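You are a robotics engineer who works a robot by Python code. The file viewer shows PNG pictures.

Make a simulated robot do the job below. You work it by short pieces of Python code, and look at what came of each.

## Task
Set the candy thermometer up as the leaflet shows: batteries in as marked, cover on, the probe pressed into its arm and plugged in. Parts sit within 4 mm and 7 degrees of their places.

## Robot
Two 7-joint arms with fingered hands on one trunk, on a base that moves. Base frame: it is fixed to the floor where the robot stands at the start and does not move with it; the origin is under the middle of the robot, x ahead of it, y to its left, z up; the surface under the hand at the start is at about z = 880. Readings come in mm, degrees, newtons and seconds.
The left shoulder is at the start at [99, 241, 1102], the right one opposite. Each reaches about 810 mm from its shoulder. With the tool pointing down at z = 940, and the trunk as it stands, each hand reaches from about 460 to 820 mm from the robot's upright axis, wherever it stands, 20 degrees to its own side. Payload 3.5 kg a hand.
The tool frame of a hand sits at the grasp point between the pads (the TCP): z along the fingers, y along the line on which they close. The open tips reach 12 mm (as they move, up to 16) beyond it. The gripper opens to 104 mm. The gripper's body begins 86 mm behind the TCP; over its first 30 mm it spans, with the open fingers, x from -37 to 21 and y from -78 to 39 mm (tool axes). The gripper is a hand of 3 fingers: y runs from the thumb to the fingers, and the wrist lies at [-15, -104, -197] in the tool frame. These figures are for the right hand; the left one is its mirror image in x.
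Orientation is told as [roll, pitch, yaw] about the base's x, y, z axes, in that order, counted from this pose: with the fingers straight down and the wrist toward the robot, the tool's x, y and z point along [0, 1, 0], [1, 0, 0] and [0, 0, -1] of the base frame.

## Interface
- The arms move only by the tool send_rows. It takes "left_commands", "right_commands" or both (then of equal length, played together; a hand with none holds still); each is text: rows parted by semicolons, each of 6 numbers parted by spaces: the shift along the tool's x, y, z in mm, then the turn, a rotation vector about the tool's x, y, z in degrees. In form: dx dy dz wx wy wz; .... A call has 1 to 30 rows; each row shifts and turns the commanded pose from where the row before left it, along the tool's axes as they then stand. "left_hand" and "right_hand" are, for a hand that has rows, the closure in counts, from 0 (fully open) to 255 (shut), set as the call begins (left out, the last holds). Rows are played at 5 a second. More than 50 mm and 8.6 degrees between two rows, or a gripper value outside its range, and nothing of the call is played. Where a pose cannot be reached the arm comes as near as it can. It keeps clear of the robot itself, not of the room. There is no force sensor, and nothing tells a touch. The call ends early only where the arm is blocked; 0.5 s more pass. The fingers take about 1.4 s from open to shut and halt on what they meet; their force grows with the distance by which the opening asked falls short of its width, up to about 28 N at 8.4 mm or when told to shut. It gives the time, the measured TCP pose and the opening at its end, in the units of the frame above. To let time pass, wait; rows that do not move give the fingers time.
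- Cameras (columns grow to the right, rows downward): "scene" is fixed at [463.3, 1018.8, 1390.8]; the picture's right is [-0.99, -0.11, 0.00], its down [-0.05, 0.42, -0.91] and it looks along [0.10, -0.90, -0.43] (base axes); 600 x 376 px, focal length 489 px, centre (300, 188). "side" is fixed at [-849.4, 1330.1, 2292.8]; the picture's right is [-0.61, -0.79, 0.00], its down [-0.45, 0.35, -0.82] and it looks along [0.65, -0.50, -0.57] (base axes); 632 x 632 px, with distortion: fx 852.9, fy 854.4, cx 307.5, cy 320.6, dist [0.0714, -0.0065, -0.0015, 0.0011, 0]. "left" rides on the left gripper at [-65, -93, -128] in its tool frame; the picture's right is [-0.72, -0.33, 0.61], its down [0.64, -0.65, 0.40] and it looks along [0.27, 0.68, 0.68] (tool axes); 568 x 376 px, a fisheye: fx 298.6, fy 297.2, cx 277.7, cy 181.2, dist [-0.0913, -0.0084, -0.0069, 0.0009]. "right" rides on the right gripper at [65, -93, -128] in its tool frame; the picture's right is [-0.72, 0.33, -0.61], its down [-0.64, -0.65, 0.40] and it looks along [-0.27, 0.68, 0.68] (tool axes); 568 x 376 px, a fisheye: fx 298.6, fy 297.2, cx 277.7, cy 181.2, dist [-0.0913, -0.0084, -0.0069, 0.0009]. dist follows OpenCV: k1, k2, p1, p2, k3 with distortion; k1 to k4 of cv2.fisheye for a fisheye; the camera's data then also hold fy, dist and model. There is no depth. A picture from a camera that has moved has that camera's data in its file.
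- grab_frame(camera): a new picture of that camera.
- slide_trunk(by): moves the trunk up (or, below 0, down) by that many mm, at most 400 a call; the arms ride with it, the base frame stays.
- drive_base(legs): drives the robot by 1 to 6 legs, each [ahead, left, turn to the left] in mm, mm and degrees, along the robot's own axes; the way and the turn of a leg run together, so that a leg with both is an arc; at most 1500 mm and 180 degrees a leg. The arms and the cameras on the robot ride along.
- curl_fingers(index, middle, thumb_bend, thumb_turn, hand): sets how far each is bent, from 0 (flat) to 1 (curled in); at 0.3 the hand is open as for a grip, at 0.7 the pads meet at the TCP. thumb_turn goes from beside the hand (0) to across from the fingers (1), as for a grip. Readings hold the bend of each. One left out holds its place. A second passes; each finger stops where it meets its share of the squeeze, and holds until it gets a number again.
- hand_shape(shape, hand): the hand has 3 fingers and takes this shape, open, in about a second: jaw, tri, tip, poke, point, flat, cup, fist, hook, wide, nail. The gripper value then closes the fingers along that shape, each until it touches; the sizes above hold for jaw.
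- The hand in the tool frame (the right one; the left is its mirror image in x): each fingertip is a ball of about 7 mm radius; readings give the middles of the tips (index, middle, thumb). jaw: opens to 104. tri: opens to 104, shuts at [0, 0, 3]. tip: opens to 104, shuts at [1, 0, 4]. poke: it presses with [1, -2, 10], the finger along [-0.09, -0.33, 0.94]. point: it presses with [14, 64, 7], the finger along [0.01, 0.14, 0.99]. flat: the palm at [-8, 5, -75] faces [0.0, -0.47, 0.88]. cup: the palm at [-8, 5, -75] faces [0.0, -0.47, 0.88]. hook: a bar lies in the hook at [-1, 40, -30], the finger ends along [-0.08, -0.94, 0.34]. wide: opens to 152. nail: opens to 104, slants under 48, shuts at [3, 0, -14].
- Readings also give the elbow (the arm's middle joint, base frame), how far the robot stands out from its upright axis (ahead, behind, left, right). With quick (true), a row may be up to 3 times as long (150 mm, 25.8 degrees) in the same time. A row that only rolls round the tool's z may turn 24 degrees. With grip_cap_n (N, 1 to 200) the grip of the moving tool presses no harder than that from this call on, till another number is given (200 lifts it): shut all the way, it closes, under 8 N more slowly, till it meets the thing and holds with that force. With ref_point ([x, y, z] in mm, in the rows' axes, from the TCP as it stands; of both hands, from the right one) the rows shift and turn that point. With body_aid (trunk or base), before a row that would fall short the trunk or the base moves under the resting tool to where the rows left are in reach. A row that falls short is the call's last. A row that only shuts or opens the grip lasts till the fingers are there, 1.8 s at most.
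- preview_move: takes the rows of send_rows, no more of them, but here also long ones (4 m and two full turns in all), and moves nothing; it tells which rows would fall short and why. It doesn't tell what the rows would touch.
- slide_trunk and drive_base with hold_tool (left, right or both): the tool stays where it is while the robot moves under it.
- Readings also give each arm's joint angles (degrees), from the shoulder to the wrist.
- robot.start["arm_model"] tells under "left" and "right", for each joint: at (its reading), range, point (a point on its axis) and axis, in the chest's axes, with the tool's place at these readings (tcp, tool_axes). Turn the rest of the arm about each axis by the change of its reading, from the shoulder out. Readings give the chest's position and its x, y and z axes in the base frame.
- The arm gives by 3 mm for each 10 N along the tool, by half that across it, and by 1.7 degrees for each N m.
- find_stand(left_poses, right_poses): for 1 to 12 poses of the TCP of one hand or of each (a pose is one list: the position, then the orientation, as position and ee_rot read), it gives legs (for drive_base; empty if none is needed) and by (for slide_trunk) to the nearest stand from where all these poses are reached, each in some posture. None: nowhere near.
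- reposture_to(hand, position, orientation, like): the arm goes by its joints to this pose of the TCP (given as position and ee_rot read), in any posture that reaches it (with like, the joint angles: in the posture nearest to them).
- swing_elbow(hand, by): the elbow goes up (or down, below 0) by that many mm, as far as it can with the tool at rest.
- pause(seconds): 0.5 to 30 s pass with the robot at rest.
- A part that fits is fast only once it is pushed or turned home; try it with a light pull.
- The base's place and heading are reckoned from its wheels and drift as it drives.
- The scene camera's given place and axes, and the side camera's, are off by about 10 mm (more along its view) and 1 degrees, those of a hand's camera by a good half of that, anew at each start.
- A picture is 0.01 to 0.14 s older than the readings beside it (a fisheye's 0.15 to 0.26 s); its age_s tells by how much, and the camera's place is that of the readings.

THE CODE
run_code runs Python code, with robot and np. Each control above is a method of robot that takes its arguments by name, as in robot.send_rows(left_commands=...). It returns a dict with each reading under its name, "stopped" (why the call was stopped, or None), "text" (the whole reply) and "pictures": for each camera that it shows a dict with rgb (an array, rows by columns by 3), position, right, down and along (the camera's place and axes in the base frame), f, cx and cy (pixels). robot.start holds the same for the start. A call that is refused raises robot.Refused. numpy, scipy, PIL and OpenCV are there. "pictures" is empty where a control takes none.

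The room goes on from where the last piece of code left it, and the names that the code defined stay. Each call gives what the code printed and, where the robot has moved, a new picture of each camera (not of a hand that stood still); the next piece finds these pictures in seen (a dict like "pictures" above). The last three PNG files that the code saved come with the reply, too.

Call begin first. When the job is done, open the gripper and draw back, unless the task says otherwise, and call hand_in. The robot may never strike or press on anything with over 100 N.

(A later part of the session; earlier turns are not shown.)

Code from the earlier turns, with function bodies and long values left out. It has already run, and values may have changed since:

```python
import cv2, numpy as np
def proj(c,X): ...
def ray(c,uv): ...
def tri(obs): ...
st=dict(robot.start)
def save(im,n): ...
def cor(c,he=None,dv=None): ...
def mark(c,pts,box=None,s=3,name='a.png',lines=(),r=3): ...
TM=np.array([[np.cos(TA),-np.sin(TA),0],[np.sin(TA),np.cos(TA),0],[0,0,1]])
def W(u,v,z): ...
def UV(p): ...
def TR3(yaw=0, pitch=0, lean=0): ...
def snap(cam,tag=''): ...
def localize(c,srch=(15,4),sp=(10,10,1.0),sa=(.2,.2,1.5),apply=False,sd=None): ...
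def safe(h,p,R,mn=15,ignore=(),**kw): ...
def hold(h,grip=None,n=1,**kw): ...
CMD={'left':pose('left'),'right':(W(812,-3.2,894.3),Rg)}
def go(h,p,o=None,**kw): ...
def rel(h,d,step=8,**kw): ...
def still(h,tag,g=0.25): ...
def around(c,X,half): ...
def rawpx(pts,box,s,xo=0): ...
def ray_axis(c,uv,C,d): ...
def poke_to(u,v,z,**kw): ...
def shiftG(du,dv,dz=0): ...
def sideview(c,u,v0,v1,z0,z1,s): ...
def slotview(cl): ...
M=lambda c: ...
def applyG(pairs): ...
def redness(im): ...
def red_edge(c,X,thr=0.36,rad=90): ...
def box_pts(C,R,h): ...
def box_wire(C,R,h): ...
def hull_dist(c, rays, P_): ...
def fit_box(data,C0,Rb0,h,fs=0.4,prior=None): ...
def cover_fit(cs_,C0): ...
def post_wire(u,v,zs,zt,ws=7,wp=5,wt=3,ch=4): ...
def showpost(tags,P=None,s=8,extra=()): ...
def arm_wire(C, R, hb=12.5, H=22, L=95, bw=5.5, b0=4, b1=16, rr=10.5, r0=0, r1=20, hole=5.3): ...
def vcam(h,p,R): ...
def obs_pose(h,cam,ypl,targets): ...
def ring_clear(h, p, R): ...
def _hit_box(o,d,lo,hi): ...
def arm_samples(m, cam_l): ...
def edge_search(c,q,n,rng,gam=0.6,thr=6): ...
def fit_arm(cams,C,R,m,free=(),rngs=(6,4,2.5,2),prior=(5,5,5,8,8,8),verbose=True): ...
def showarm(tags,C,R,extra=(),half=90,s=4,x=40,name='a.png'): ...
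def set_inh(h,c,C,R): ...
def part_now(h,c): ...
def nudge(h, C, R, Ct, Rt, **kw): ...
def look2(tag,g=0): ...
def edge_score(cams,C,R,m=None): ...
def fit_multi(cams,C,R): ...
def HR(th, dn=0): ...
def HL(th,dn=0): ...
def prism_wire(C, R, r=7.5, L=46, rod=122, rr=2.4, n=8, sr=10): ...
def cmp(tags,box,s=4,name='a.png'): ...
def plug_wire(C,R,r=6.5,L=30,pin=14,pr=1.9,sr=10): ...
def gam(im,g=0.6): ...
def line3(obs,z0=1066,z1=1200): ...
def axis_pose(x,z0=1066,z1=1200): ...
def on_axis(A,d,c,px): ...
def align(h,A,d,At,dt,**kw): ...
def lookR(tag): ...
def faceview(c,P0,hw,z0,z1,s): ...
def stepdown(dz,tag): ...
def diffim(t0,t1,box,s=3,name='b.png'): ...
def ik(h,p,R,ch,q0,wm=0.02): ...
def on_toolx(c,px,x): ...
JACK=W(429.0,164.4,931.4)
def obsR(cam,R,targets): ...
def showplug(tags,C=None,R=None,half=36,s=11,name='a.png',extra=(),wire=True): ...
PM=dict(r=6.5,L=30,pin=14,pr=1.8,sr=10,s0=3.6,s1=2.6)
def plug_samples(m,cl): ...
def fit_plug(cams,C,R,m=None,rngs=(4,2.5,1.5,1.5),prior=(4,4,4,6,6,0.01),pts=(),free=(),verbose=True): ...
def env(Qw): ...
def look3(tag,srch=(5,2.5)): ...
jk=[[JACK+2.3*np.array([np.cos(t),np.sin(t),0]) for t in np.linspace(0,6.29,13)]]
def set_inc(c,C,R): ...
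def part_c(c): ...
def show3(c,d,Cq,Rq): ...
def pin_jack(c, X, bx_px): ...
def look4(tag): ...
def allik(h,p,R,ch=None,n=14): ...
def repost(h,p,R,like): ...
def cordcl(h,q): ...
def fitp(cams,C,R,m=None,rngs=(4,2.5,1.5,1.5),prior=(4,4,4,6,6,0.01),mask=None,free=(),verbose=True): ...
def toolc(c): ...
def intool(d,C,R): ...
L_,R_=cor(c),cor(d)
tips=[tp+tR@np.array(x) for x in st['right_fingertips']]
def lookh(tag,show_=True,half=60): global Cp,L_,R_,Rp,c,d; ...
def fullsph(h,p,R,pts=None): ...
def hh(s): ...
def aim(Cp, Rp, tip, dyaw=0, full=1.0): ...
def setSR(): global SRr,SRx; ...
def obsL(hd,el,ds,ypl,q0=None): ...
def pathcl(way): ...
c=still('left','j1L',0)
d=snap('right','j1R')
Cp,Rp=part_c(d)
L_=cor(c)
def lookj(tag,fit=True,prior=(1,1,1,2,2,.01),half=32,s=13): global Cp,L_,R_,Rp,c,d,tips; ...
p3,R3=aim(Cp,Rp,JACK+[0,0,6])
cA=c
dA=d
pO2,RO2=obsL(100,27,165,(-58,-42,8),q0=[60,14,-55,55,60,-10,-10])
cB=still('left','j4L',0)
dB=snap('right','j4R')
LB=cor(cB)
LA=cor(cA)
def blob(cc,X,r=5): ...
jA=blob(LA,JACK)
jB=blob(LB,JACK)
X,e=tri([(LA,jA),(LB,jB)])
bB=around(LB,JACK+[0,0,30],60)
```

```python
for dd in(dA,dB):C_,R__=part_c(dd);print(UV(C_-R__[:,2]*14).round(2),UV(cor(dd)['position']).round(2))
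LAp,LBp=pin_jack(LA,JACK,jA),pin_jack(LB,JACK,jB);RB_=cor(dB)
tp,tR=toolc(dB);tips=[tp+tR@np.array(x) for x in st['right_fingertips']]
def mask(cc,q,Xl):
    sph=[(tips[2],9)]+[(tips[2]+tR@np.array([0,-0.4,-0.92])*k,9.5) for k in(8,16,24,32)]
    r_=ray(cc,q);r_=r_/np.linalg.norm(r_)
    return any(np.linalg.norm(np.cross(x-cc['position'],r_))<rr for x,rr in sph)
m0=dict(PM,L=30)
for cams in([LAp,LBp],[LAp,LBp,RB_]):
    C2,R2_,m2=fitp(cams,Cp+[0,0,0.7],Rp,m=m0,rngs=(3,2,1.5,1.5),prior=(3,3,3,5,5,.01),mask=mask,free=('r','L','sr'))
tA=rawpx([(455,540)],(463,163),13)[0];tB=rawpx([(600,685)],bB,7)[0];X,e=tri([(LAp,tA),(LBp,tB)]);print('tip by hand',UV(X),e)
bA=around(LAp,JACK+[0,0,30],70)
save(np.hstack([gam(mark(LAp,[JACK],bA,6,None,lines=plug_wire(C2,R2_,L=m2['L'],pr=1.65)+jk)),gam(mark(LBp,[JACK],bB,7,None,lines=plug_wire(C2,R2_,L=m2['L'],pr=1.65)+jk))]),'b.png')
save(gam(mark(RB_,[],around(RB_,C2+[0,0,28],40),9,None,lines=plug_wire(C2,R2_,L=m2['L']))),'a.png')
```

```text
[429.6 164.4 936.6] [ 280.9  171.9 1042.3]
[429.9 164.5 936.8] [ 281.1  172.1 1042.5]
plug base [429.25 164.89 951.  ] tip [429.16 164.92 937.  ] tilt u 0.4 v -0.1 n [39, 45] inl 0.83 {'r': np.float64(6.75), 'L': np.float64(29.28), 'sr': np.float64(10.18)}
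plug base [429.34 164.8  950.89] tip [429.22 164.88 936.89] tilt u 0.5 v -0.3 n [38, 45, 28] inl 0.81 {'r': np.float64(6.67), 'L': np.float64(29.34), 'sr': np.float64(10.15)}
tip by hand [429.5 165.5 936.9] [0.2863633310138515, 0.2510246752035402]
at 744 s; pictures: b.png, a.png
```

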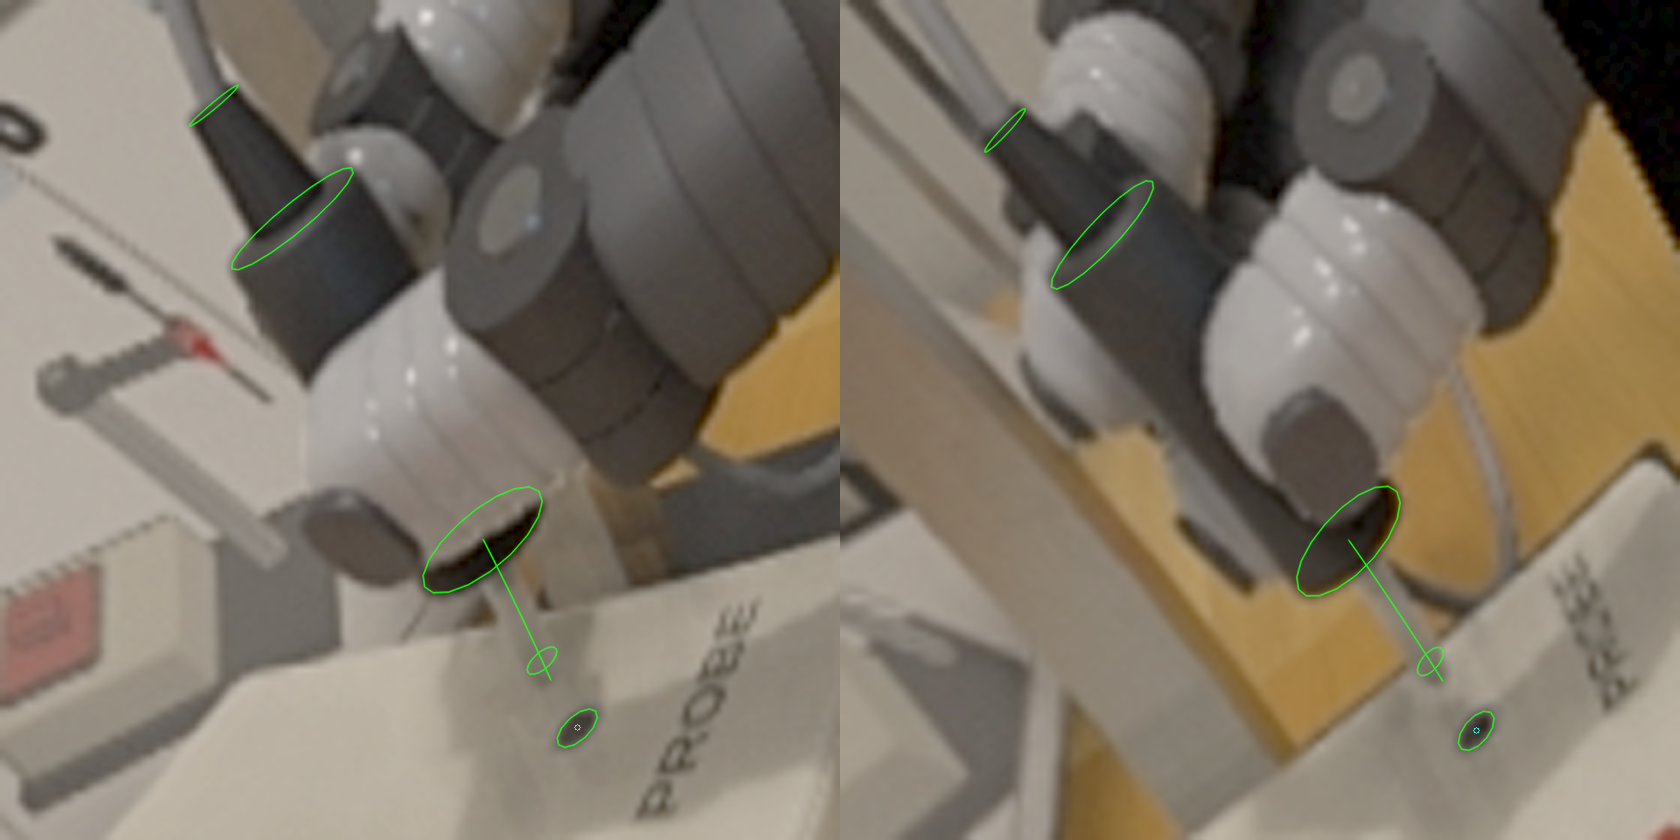

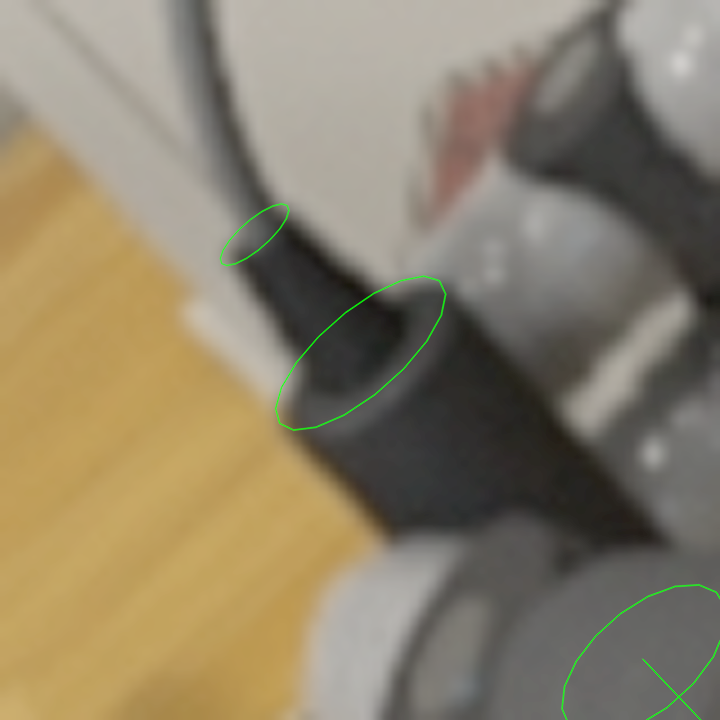

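```python
PM.update(L=29.3,r=6.6);set_inc(dB,C2+TM@[0.1,0.2,0],R2_)
def lookk(tag,half=26,s=16):
    global Cp,Rp,c,d,L_,R_,tips,tp,tR
    d=still('right',tag+'R',0);c=snap('left',tag+'L')
    localize(c,srch=(5,2.5),sp=(3,3,1),sa=(.2,.2,.5));localize(d,srch=(5,2.5),sp=(3,3,1),sa=(.2,.2,.5))
    L_,R_=pin_jack(cor(c),JACK,jB),cor(d)
    print('jack shift before pinning',jB-proj(cor(c),JACK)[0])
    tp,tR=toolc(d);tips=[tp+tR@np.array(x) for x in st['right_fingertips']];print('w',st['right_gripper_width'],st['right_fingertips'],'tcp',UV(tp).round(2),'cmd',UV(CMD['right'][0]).round(2))
    Cp,Rp=part_c(d);print('carried tip',np.array2string(UV(Cp-Rp[:,2]*14-JACK),precision=2),np.degrees(UV(Rp[:,2])[:2]).round(1))
    C3,R3,_=fitp([L_],Cp,Rp,rngs=(2.5,1.5,1.5),prior=(1,.4,1,2,2,.01),mask=mask);print('fit tip',np.array2string(UV(C3-R3[:,2]*14-JACK),precision=2))
    bl=around(L_,JACK+[0,0,8],half)
    save(np.hstack([gam(mark(L_,[],bl,s,None)),gam(mark(L_,[JACK],bl,s,None,lines=plug_wire(C3,R3,L=29.3,pr=1.65)+jk))]),'b.png')
    cmp(['j4R',tag+'R'],(220,195,310,285),7,'a.png')
rel('right',[-0.3,-0.6,-3],step=3,gain=0);lookk('j5')
```

```text
right uvz [425.6 161.4 961.2] ypl [-54.9  -3.6  80.5] w 8.1 J [ 37.  25. -70.  99. 133.  68.  -9.] elb [  75. -112. 1006.] [(26, 'body', 'fing'), (37, 'post', 'fing'), (58, 'table', 'flange')]
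loc n 26 med 0.13 duvz [ 0.68  1.9  -0.47] rot [-0.1   0.01  0.13]
loc n 29 med 0.10 duvz [1.64 0.35 0.27] rot [-0.14 -0.17  0.35]
jack shift before pinning [-0.   1.2]
w 8.1 [[6.1, 10.7, 4.9], [-10.4, 9.9, 4.1], [0.5, -13.4, 2.8]] tcp [428.8 162.7 963.2] cmd [426.7 161.2 963.2]
carried tip [-0.38  0.64  1.87] [ 0.4 -0.3]
plug base [428.16 165.29 948.26] tip [428.21 164.54 934.28] tilt u -0.2 v 3.0 n [45] inl 0.96 {}
fit tip [-0.79  0.14  2.88]
at 745 s; pictures: scene, right, side, b.png, a.png
```

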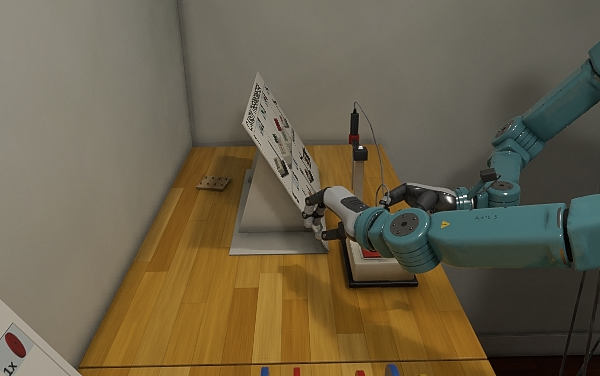

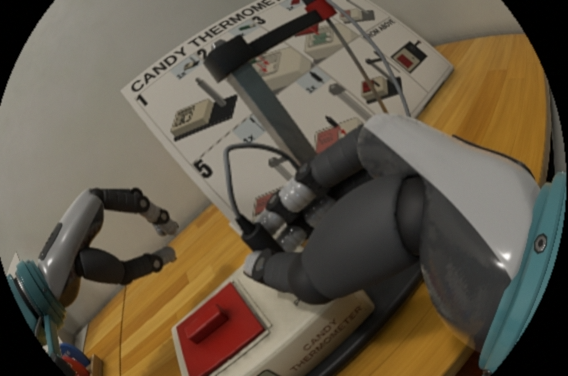

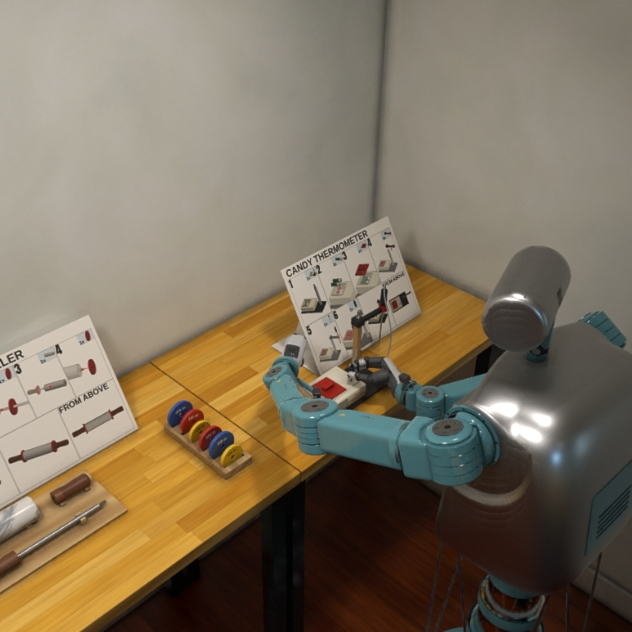

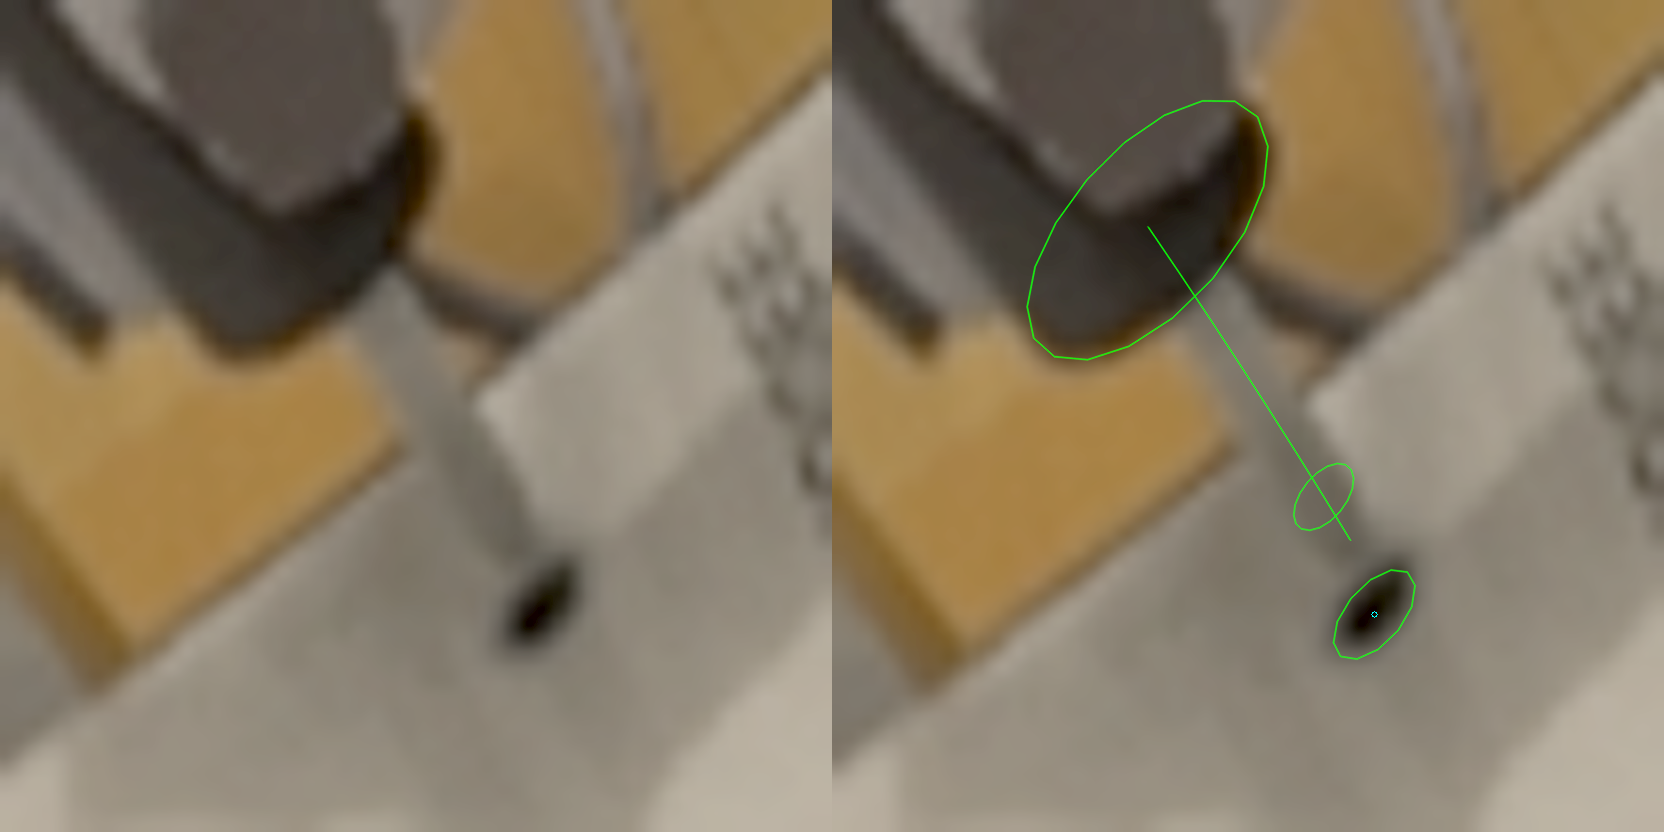

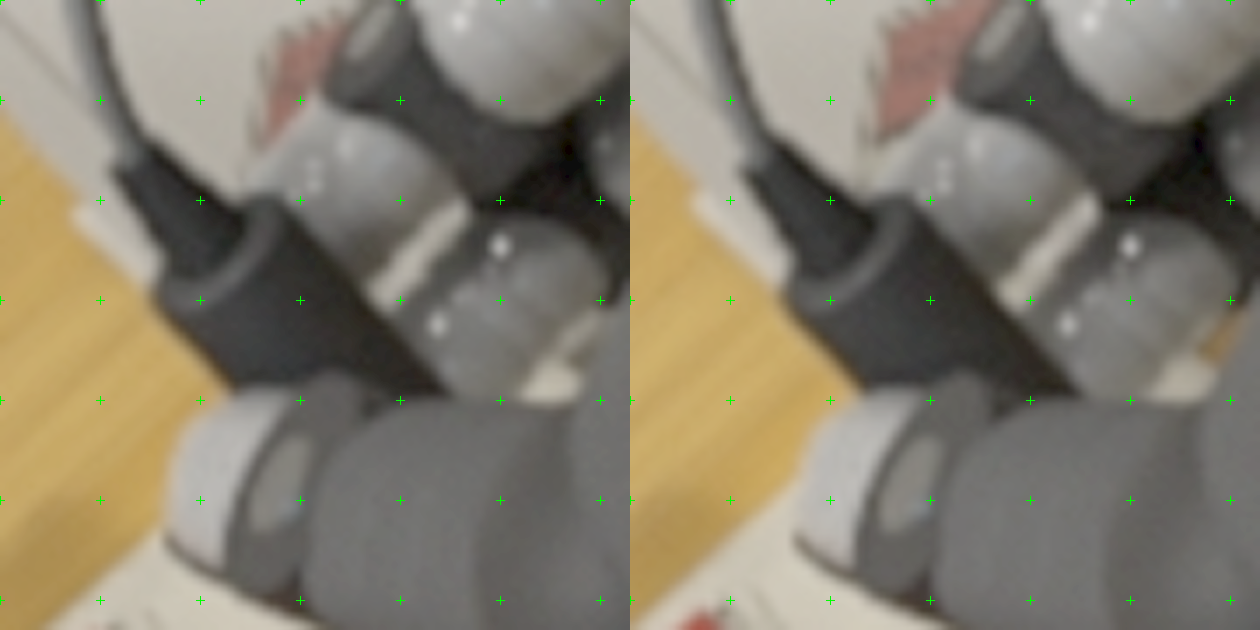

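```python
rel('right',[0.45,-0.3,-2.8],step=1.5,gain=0);lookk('j6')
```

```text
right uvz [427.7 160.2 959.9] ypl [-54.8  -3.7  80.5] w 8.1 J [ 37.  25. -70.  99. 133.  68.  -8.] elb [  75. -111. 1005.] [(22, 'body', 'fing'), (36, 'post', 'fing'), (55, 'table', 'flange')]
loc n 26 med 0.13 duvz [ 0.71  1.82 -0.47] rot [-0.11  0.    0.12]
loc n 28 med 0.11 duvz [0.98 1.38 1.24] rot [-0.08 -0.2   0.39]
jack shift before pinning [-0.   1.2]
w 8.1 [[6.1, 10.7, 4.9], [-10.4, 9.9, 4.1], [0.5, -13.4, 2.8]] tcp [429.6 161.4 961.7] cmd [427.1 160.9 960.4]
carried tip [ 0.16 -0.54 -0.1 ] [ 0.5 -0.3]
plug base [429.37 163.94 945.75] tip [429.4  163.31 931.77] tilt u -0.1 v 2.6 n [46] inl 0.92 {}
fit tip [ 0.4  -1.09  0.37]
at 746 s; pictures: scene, side, b.png, a.png
```

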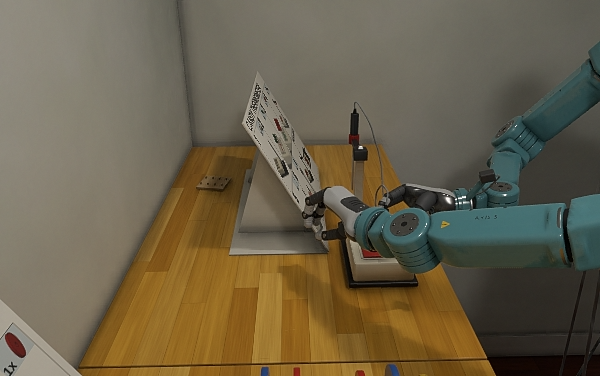

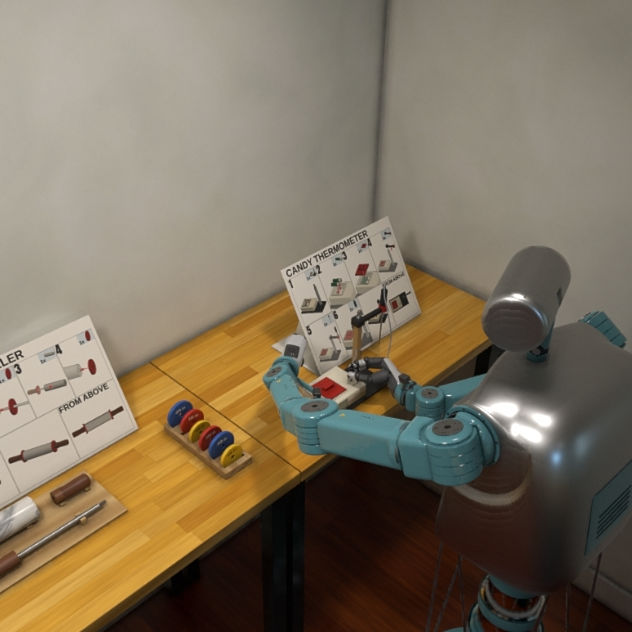

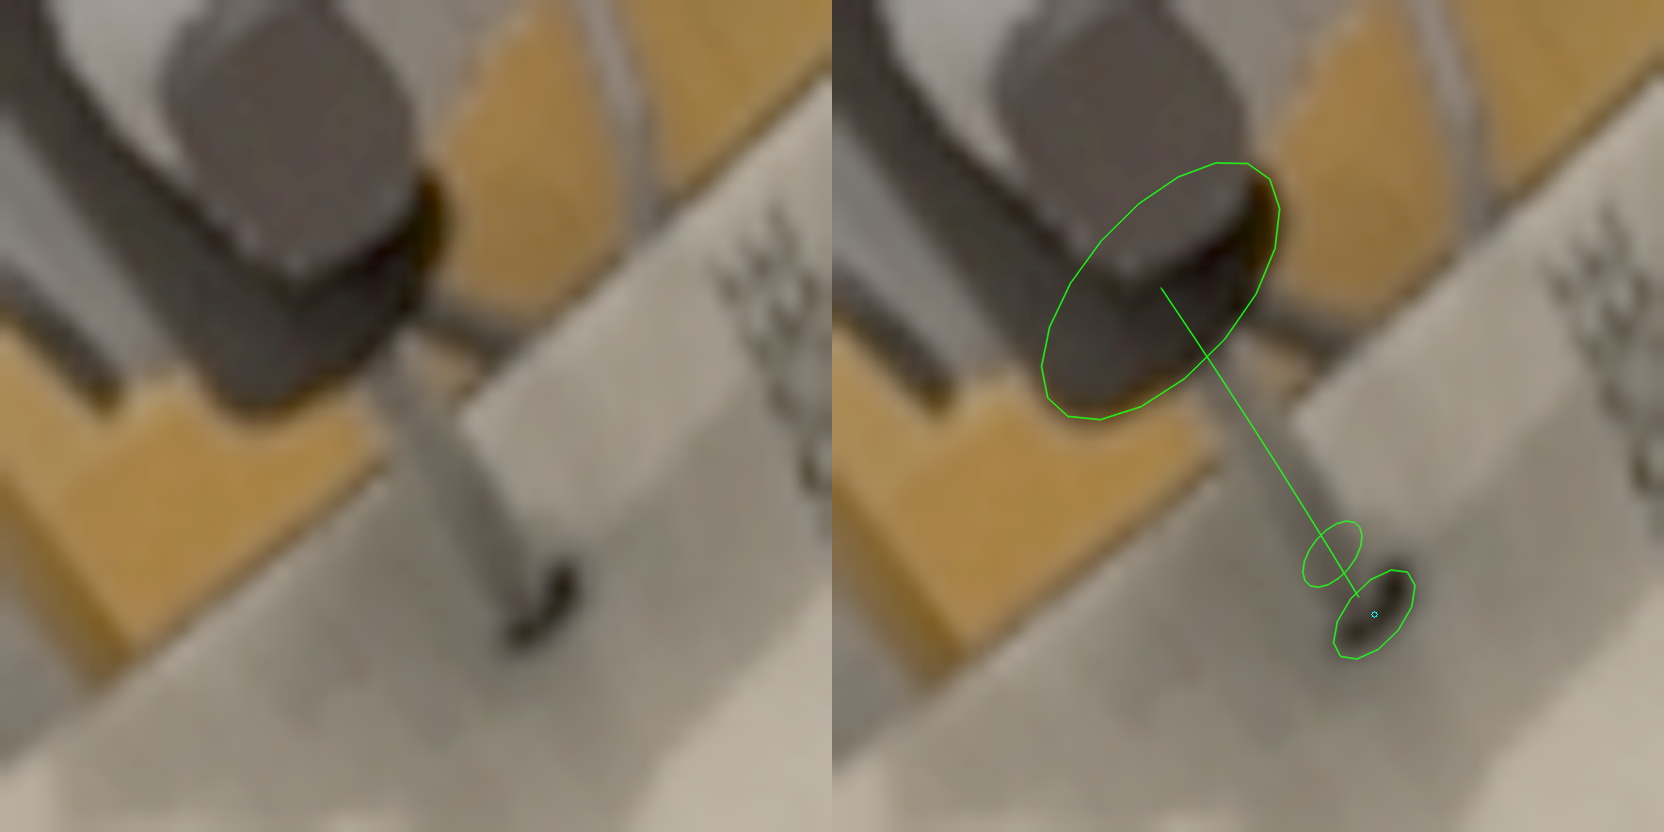

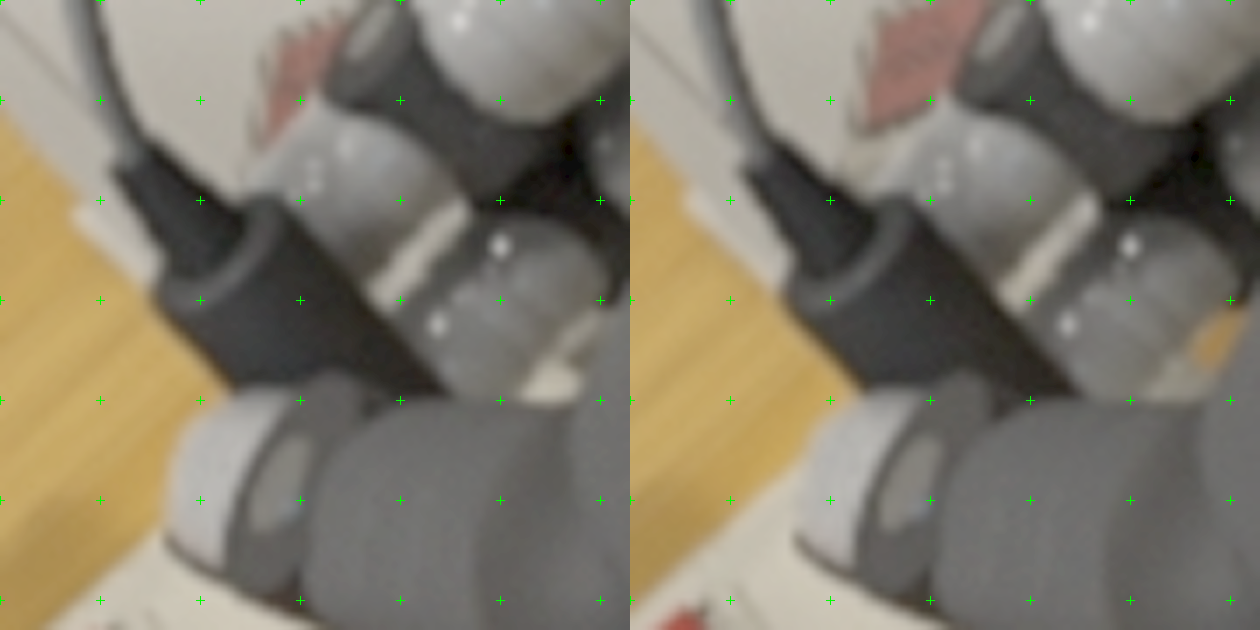

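```python
rel('right',[-0.1,0.3,-2.5],step=1.0,gain=0);lookk('j7')
```

```text
right uvz [428.5 161.  957.6] ypl [-54.8  -3.7  80.6] w 8.1 J [ 37.  24. -70.  98. 132.  68.  -8.] elb [  76. -109. 1005.] [(21, 'body', 'fing'), (36, 'post', 'fing'), (53, 'table', 'flange')]
loc n 26 med 0.14 duvz [ 0.69  1.83 -0.46] rot [-0.11 -0.    0.12]
loc n 27 med 0.12 duvz [1.78 1.24 0.59] rot [-0.03 -0.08  0.39]
jack shift before pinning [-0.   1.1]
w 8.1 [[6.1, 10.7, 4.9], [-10.4, 9.9, 4.1], [0.5, -13.4, 2.8]] tcp [429.1 162.4 958.6] cmd [427.  161.2 957.9]
carried tip [ 0.01  0.31 -2.54] [ 0.5 -0.3]
plug base [428.95 164.75 943.6 ] tip [428.87 163.99 929.62] tilt u 0.3 v 3.1 n [44] inl 0.88 {}
fit tip [-0.13 -0.41 -1.78]
at 748 s; pictures: scene, side, b.png, a.png
```

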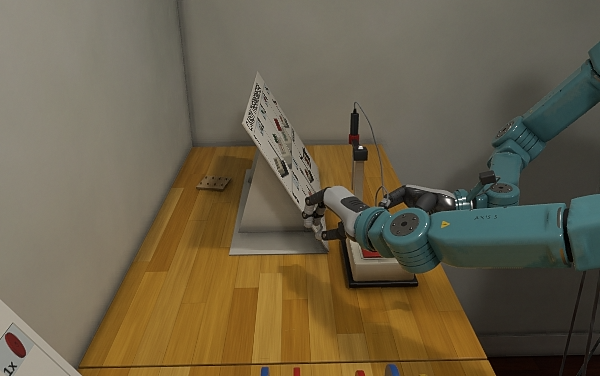

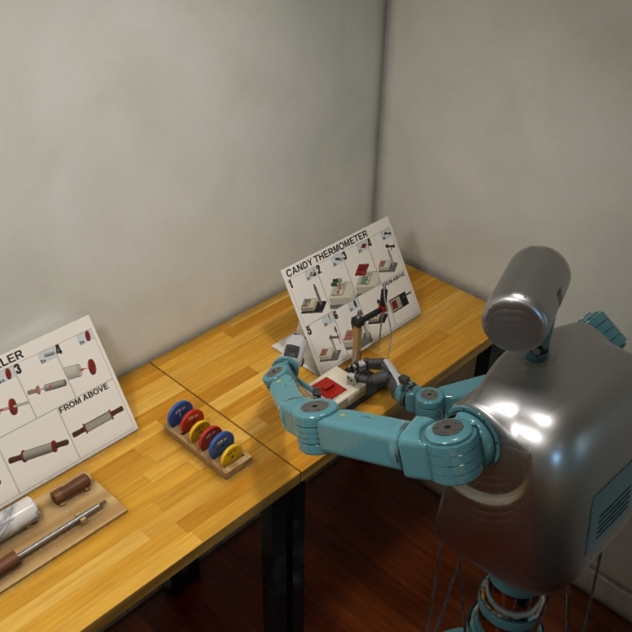

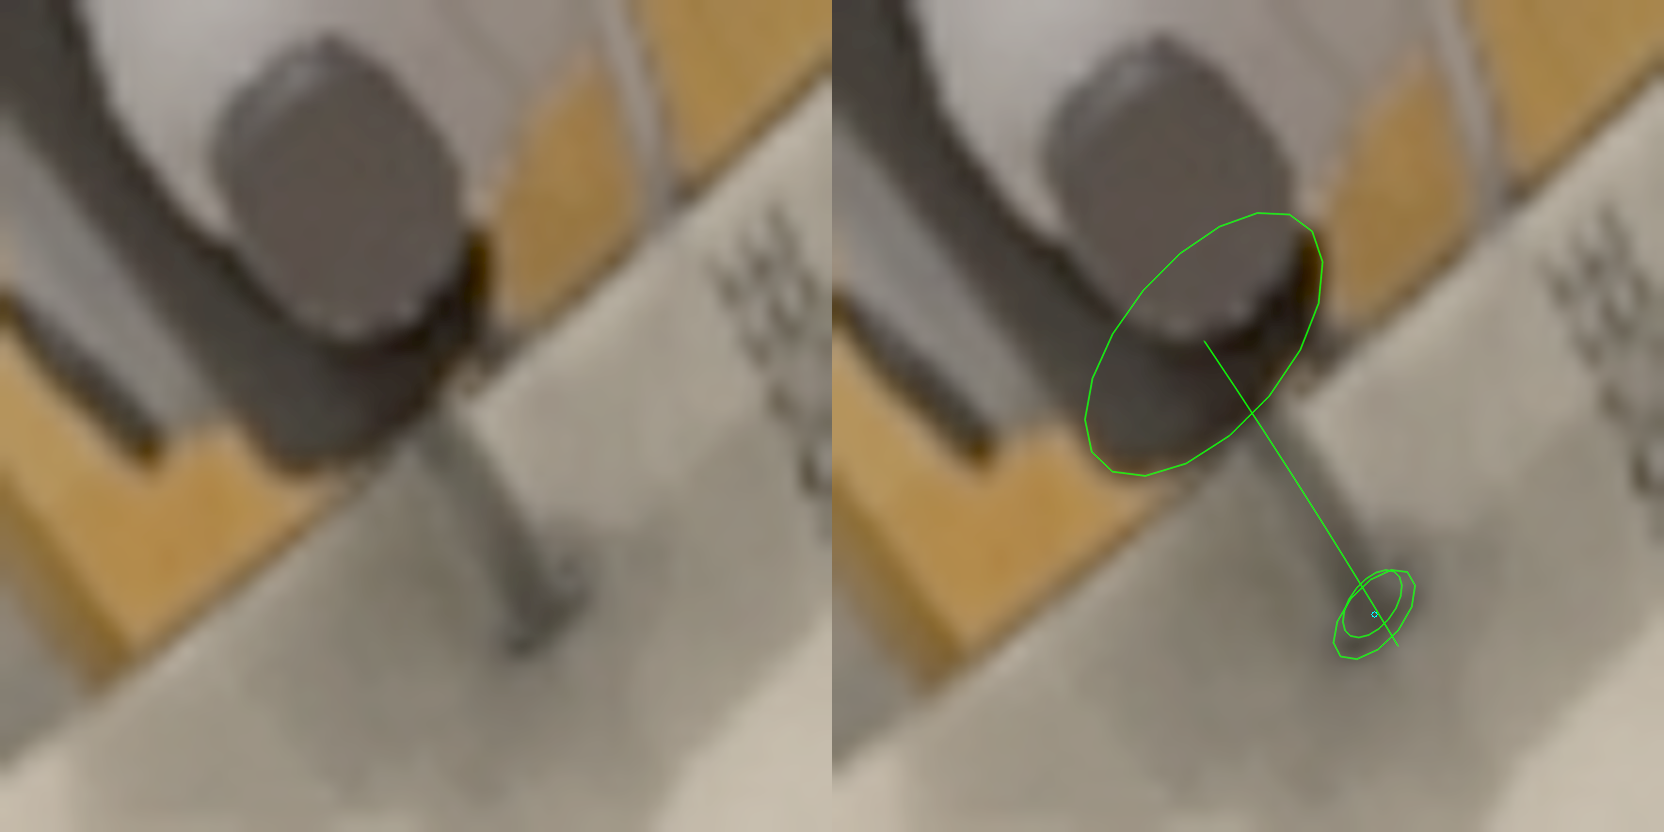

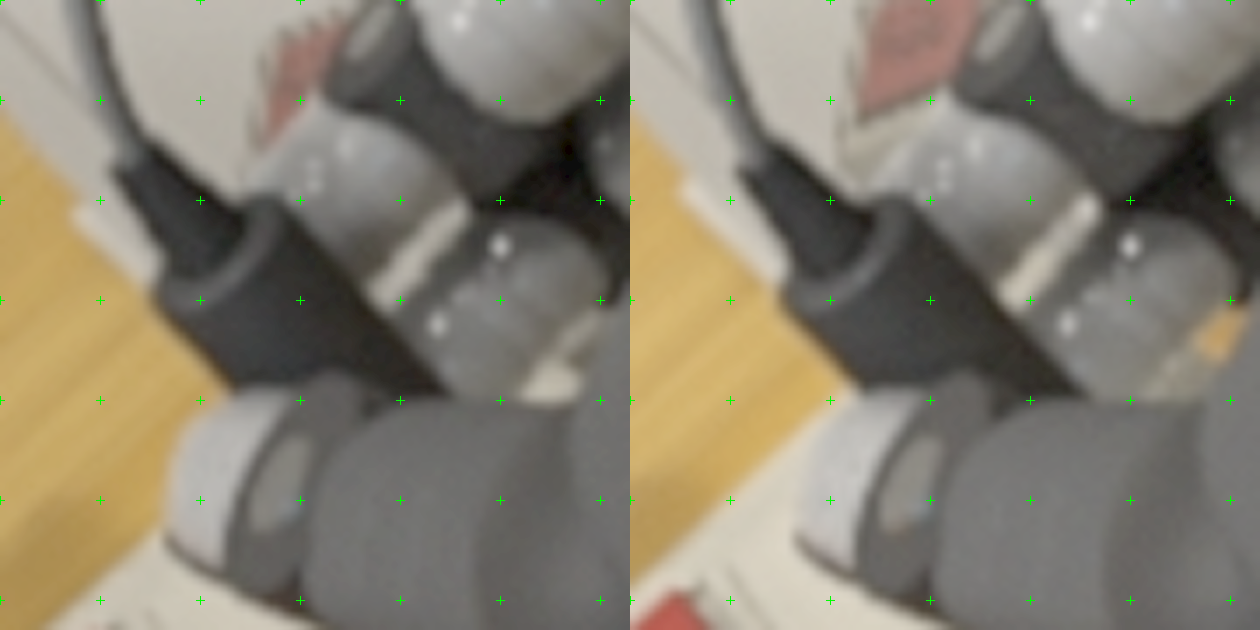

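```python
rel('right',[0,0,-4],step=1.0,gain=0);lookk('j8')
```

```text
right uvz [428.2 161.5 955.3] ypl [-54.9  -3.6  80.7] w 8.2 J [ 38.  24. -72.  98. 132.  68.  -7.] elb [  75. -110. 1005.] [(19, 'body', 'fing'), (36, 'post', 'fing'), (51, 'table', 'flange')]
loc n 26 med 0.14 duvz [ 0.76  1.7  -0.6 ] rot [-0.12 -0.02  0.12]
loc n 27 med 0.11 duvz [0.74 1.98 0.3 ] rot [ 0.02 -0.11  0.39]
jack shift before pinning [0. 1.]
w 8.2 [[6.1, 10.7, 4.9], [-10.4, 9.9, 4.1], [0.5, -13.4, 2.8]] tcp [429.4 162.7 956. ] cmd [427.  161.2 953.9]
carried tip [ 0.39  0.53 -5.22] [ 0.3 -0.3]
plug base [429.16 164.7  941.07] tip [428.96 163.96 927.09] tilt u 0.8 v 3.0 n [44] inl 0.9 {}
fit tip [-0.04 -0.44 -4.31]
at 749 s; pictures: scene, side, b.png, a.png
```

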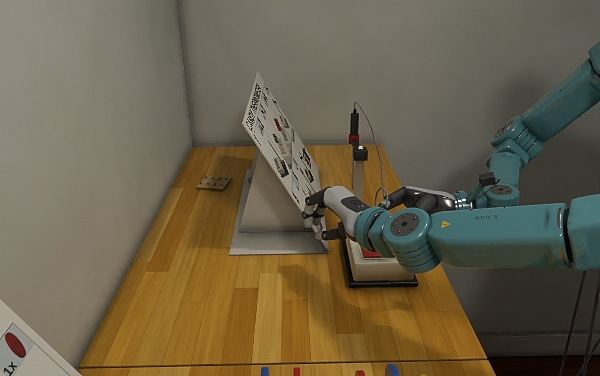

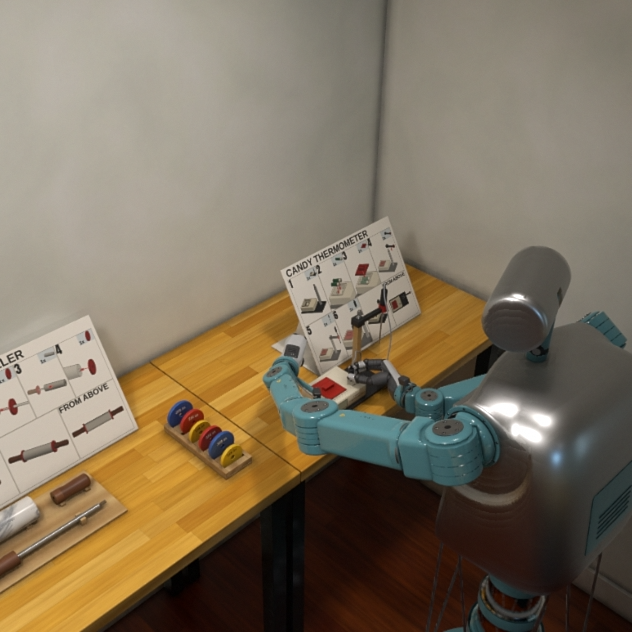

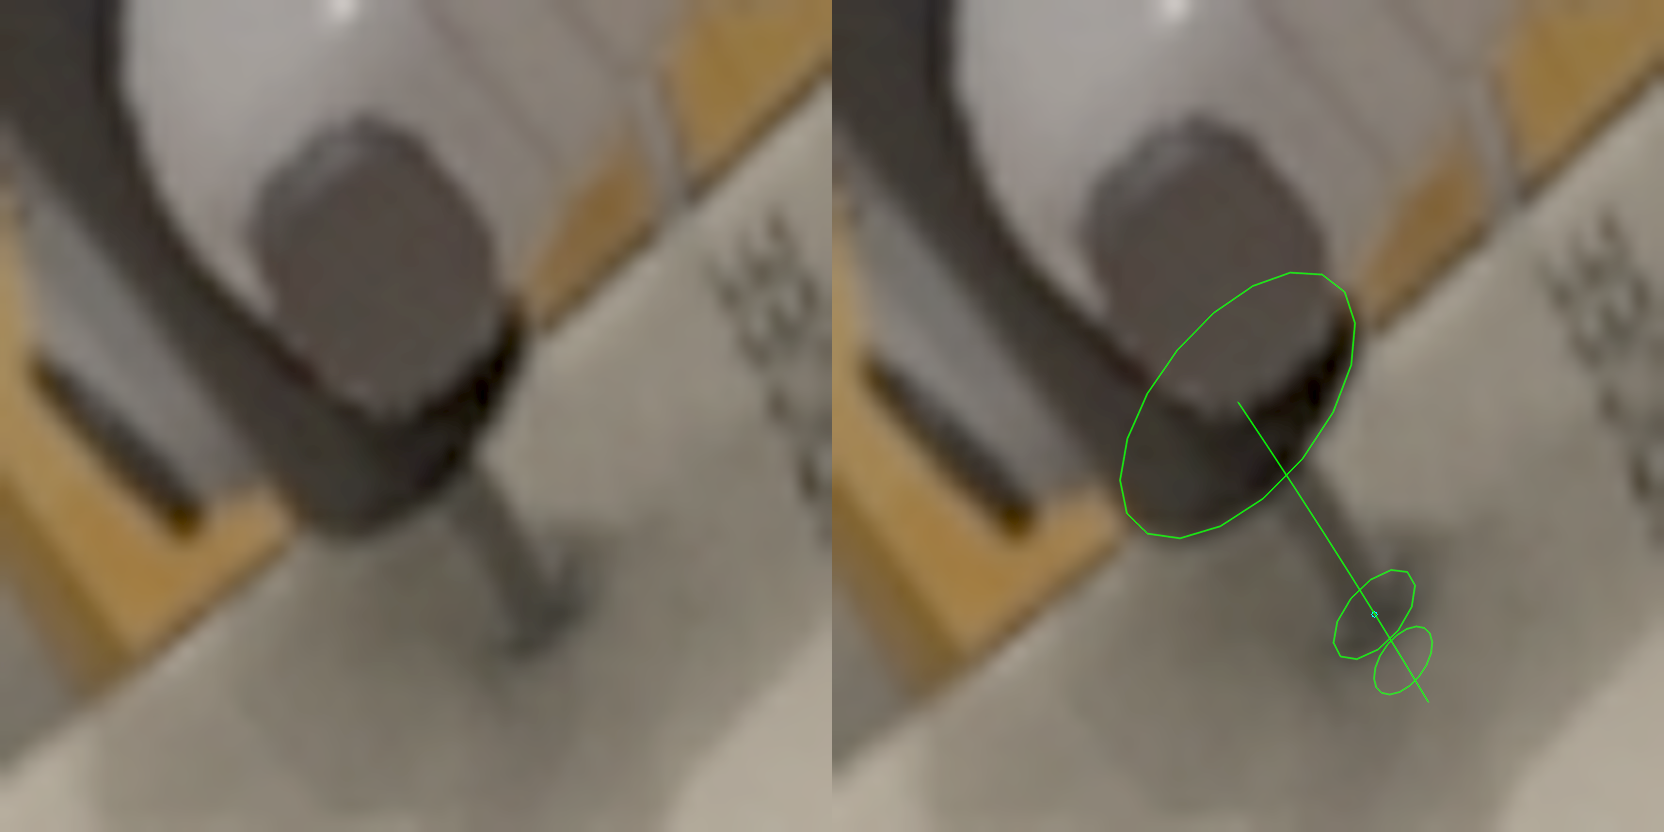

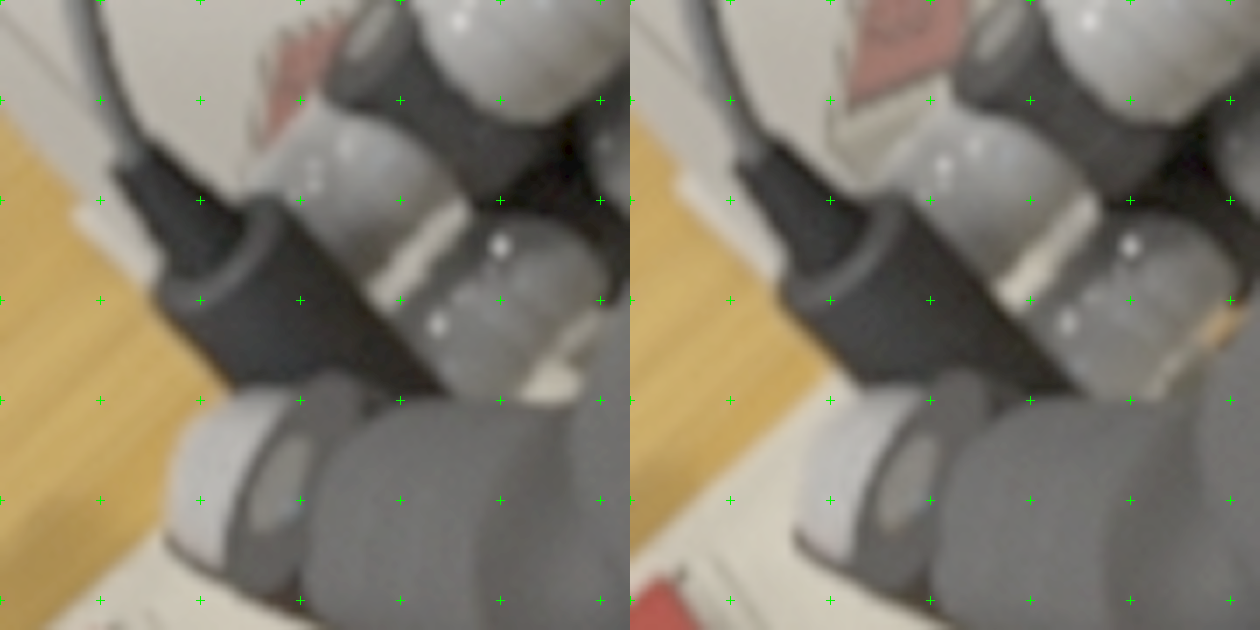

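```python
hold('right',255,1,grip_cap_n=24)
rel('right',[-0.2,-0.1,-3],step=1.0,gain=0);lookk('j9')
```

```text
right w 6.6 [[8.9, 10.2, 4.7], [-10.4, 10.0, 3.6], [0.9, -13.3, 3.3]]
right uvz [427.6 162.2 950.3] ypl [-55.   -3.7  80.7] w 6.6 J [ 38.  24. -72.  97. 132.  68.  -6.] elb [  77. -109. 1004.] [(17, 'body', 'fing'), (37, 'post', 'fing'), (48, 'table', 'flange')]
loc n 26 med 0.13 duvz [ 0.85  1.6  -0.65] rot [-0.14 -0.03  0.11]
loc n 27 med 0.10 duvz [1.12 1.66 0.35] rot [-0.   -0.18  0.47]
jack shift before pinning [0.1 0.9]
w 6.6 [[8.9, 10.2, 4.7], [-10.4, 10.0, 3.6], [0.9, -13.3, 3.3]] tcp [429.1 162.8 952.7] cmd [426.8 161.1 950.9]
carried tip [-0.3   0.88 -9.06] [ 0.4 -0.3]
plug base [428.89 165.07 938.62] tip [429.15 163.19 924.74] tilt u -1.1 v 7.7 n [42] inl 0.96 {}
fit tip [ 0.15 -1.21 -6.66]
at 752 s; pictures: scene, right, side, b.png, a.png
```

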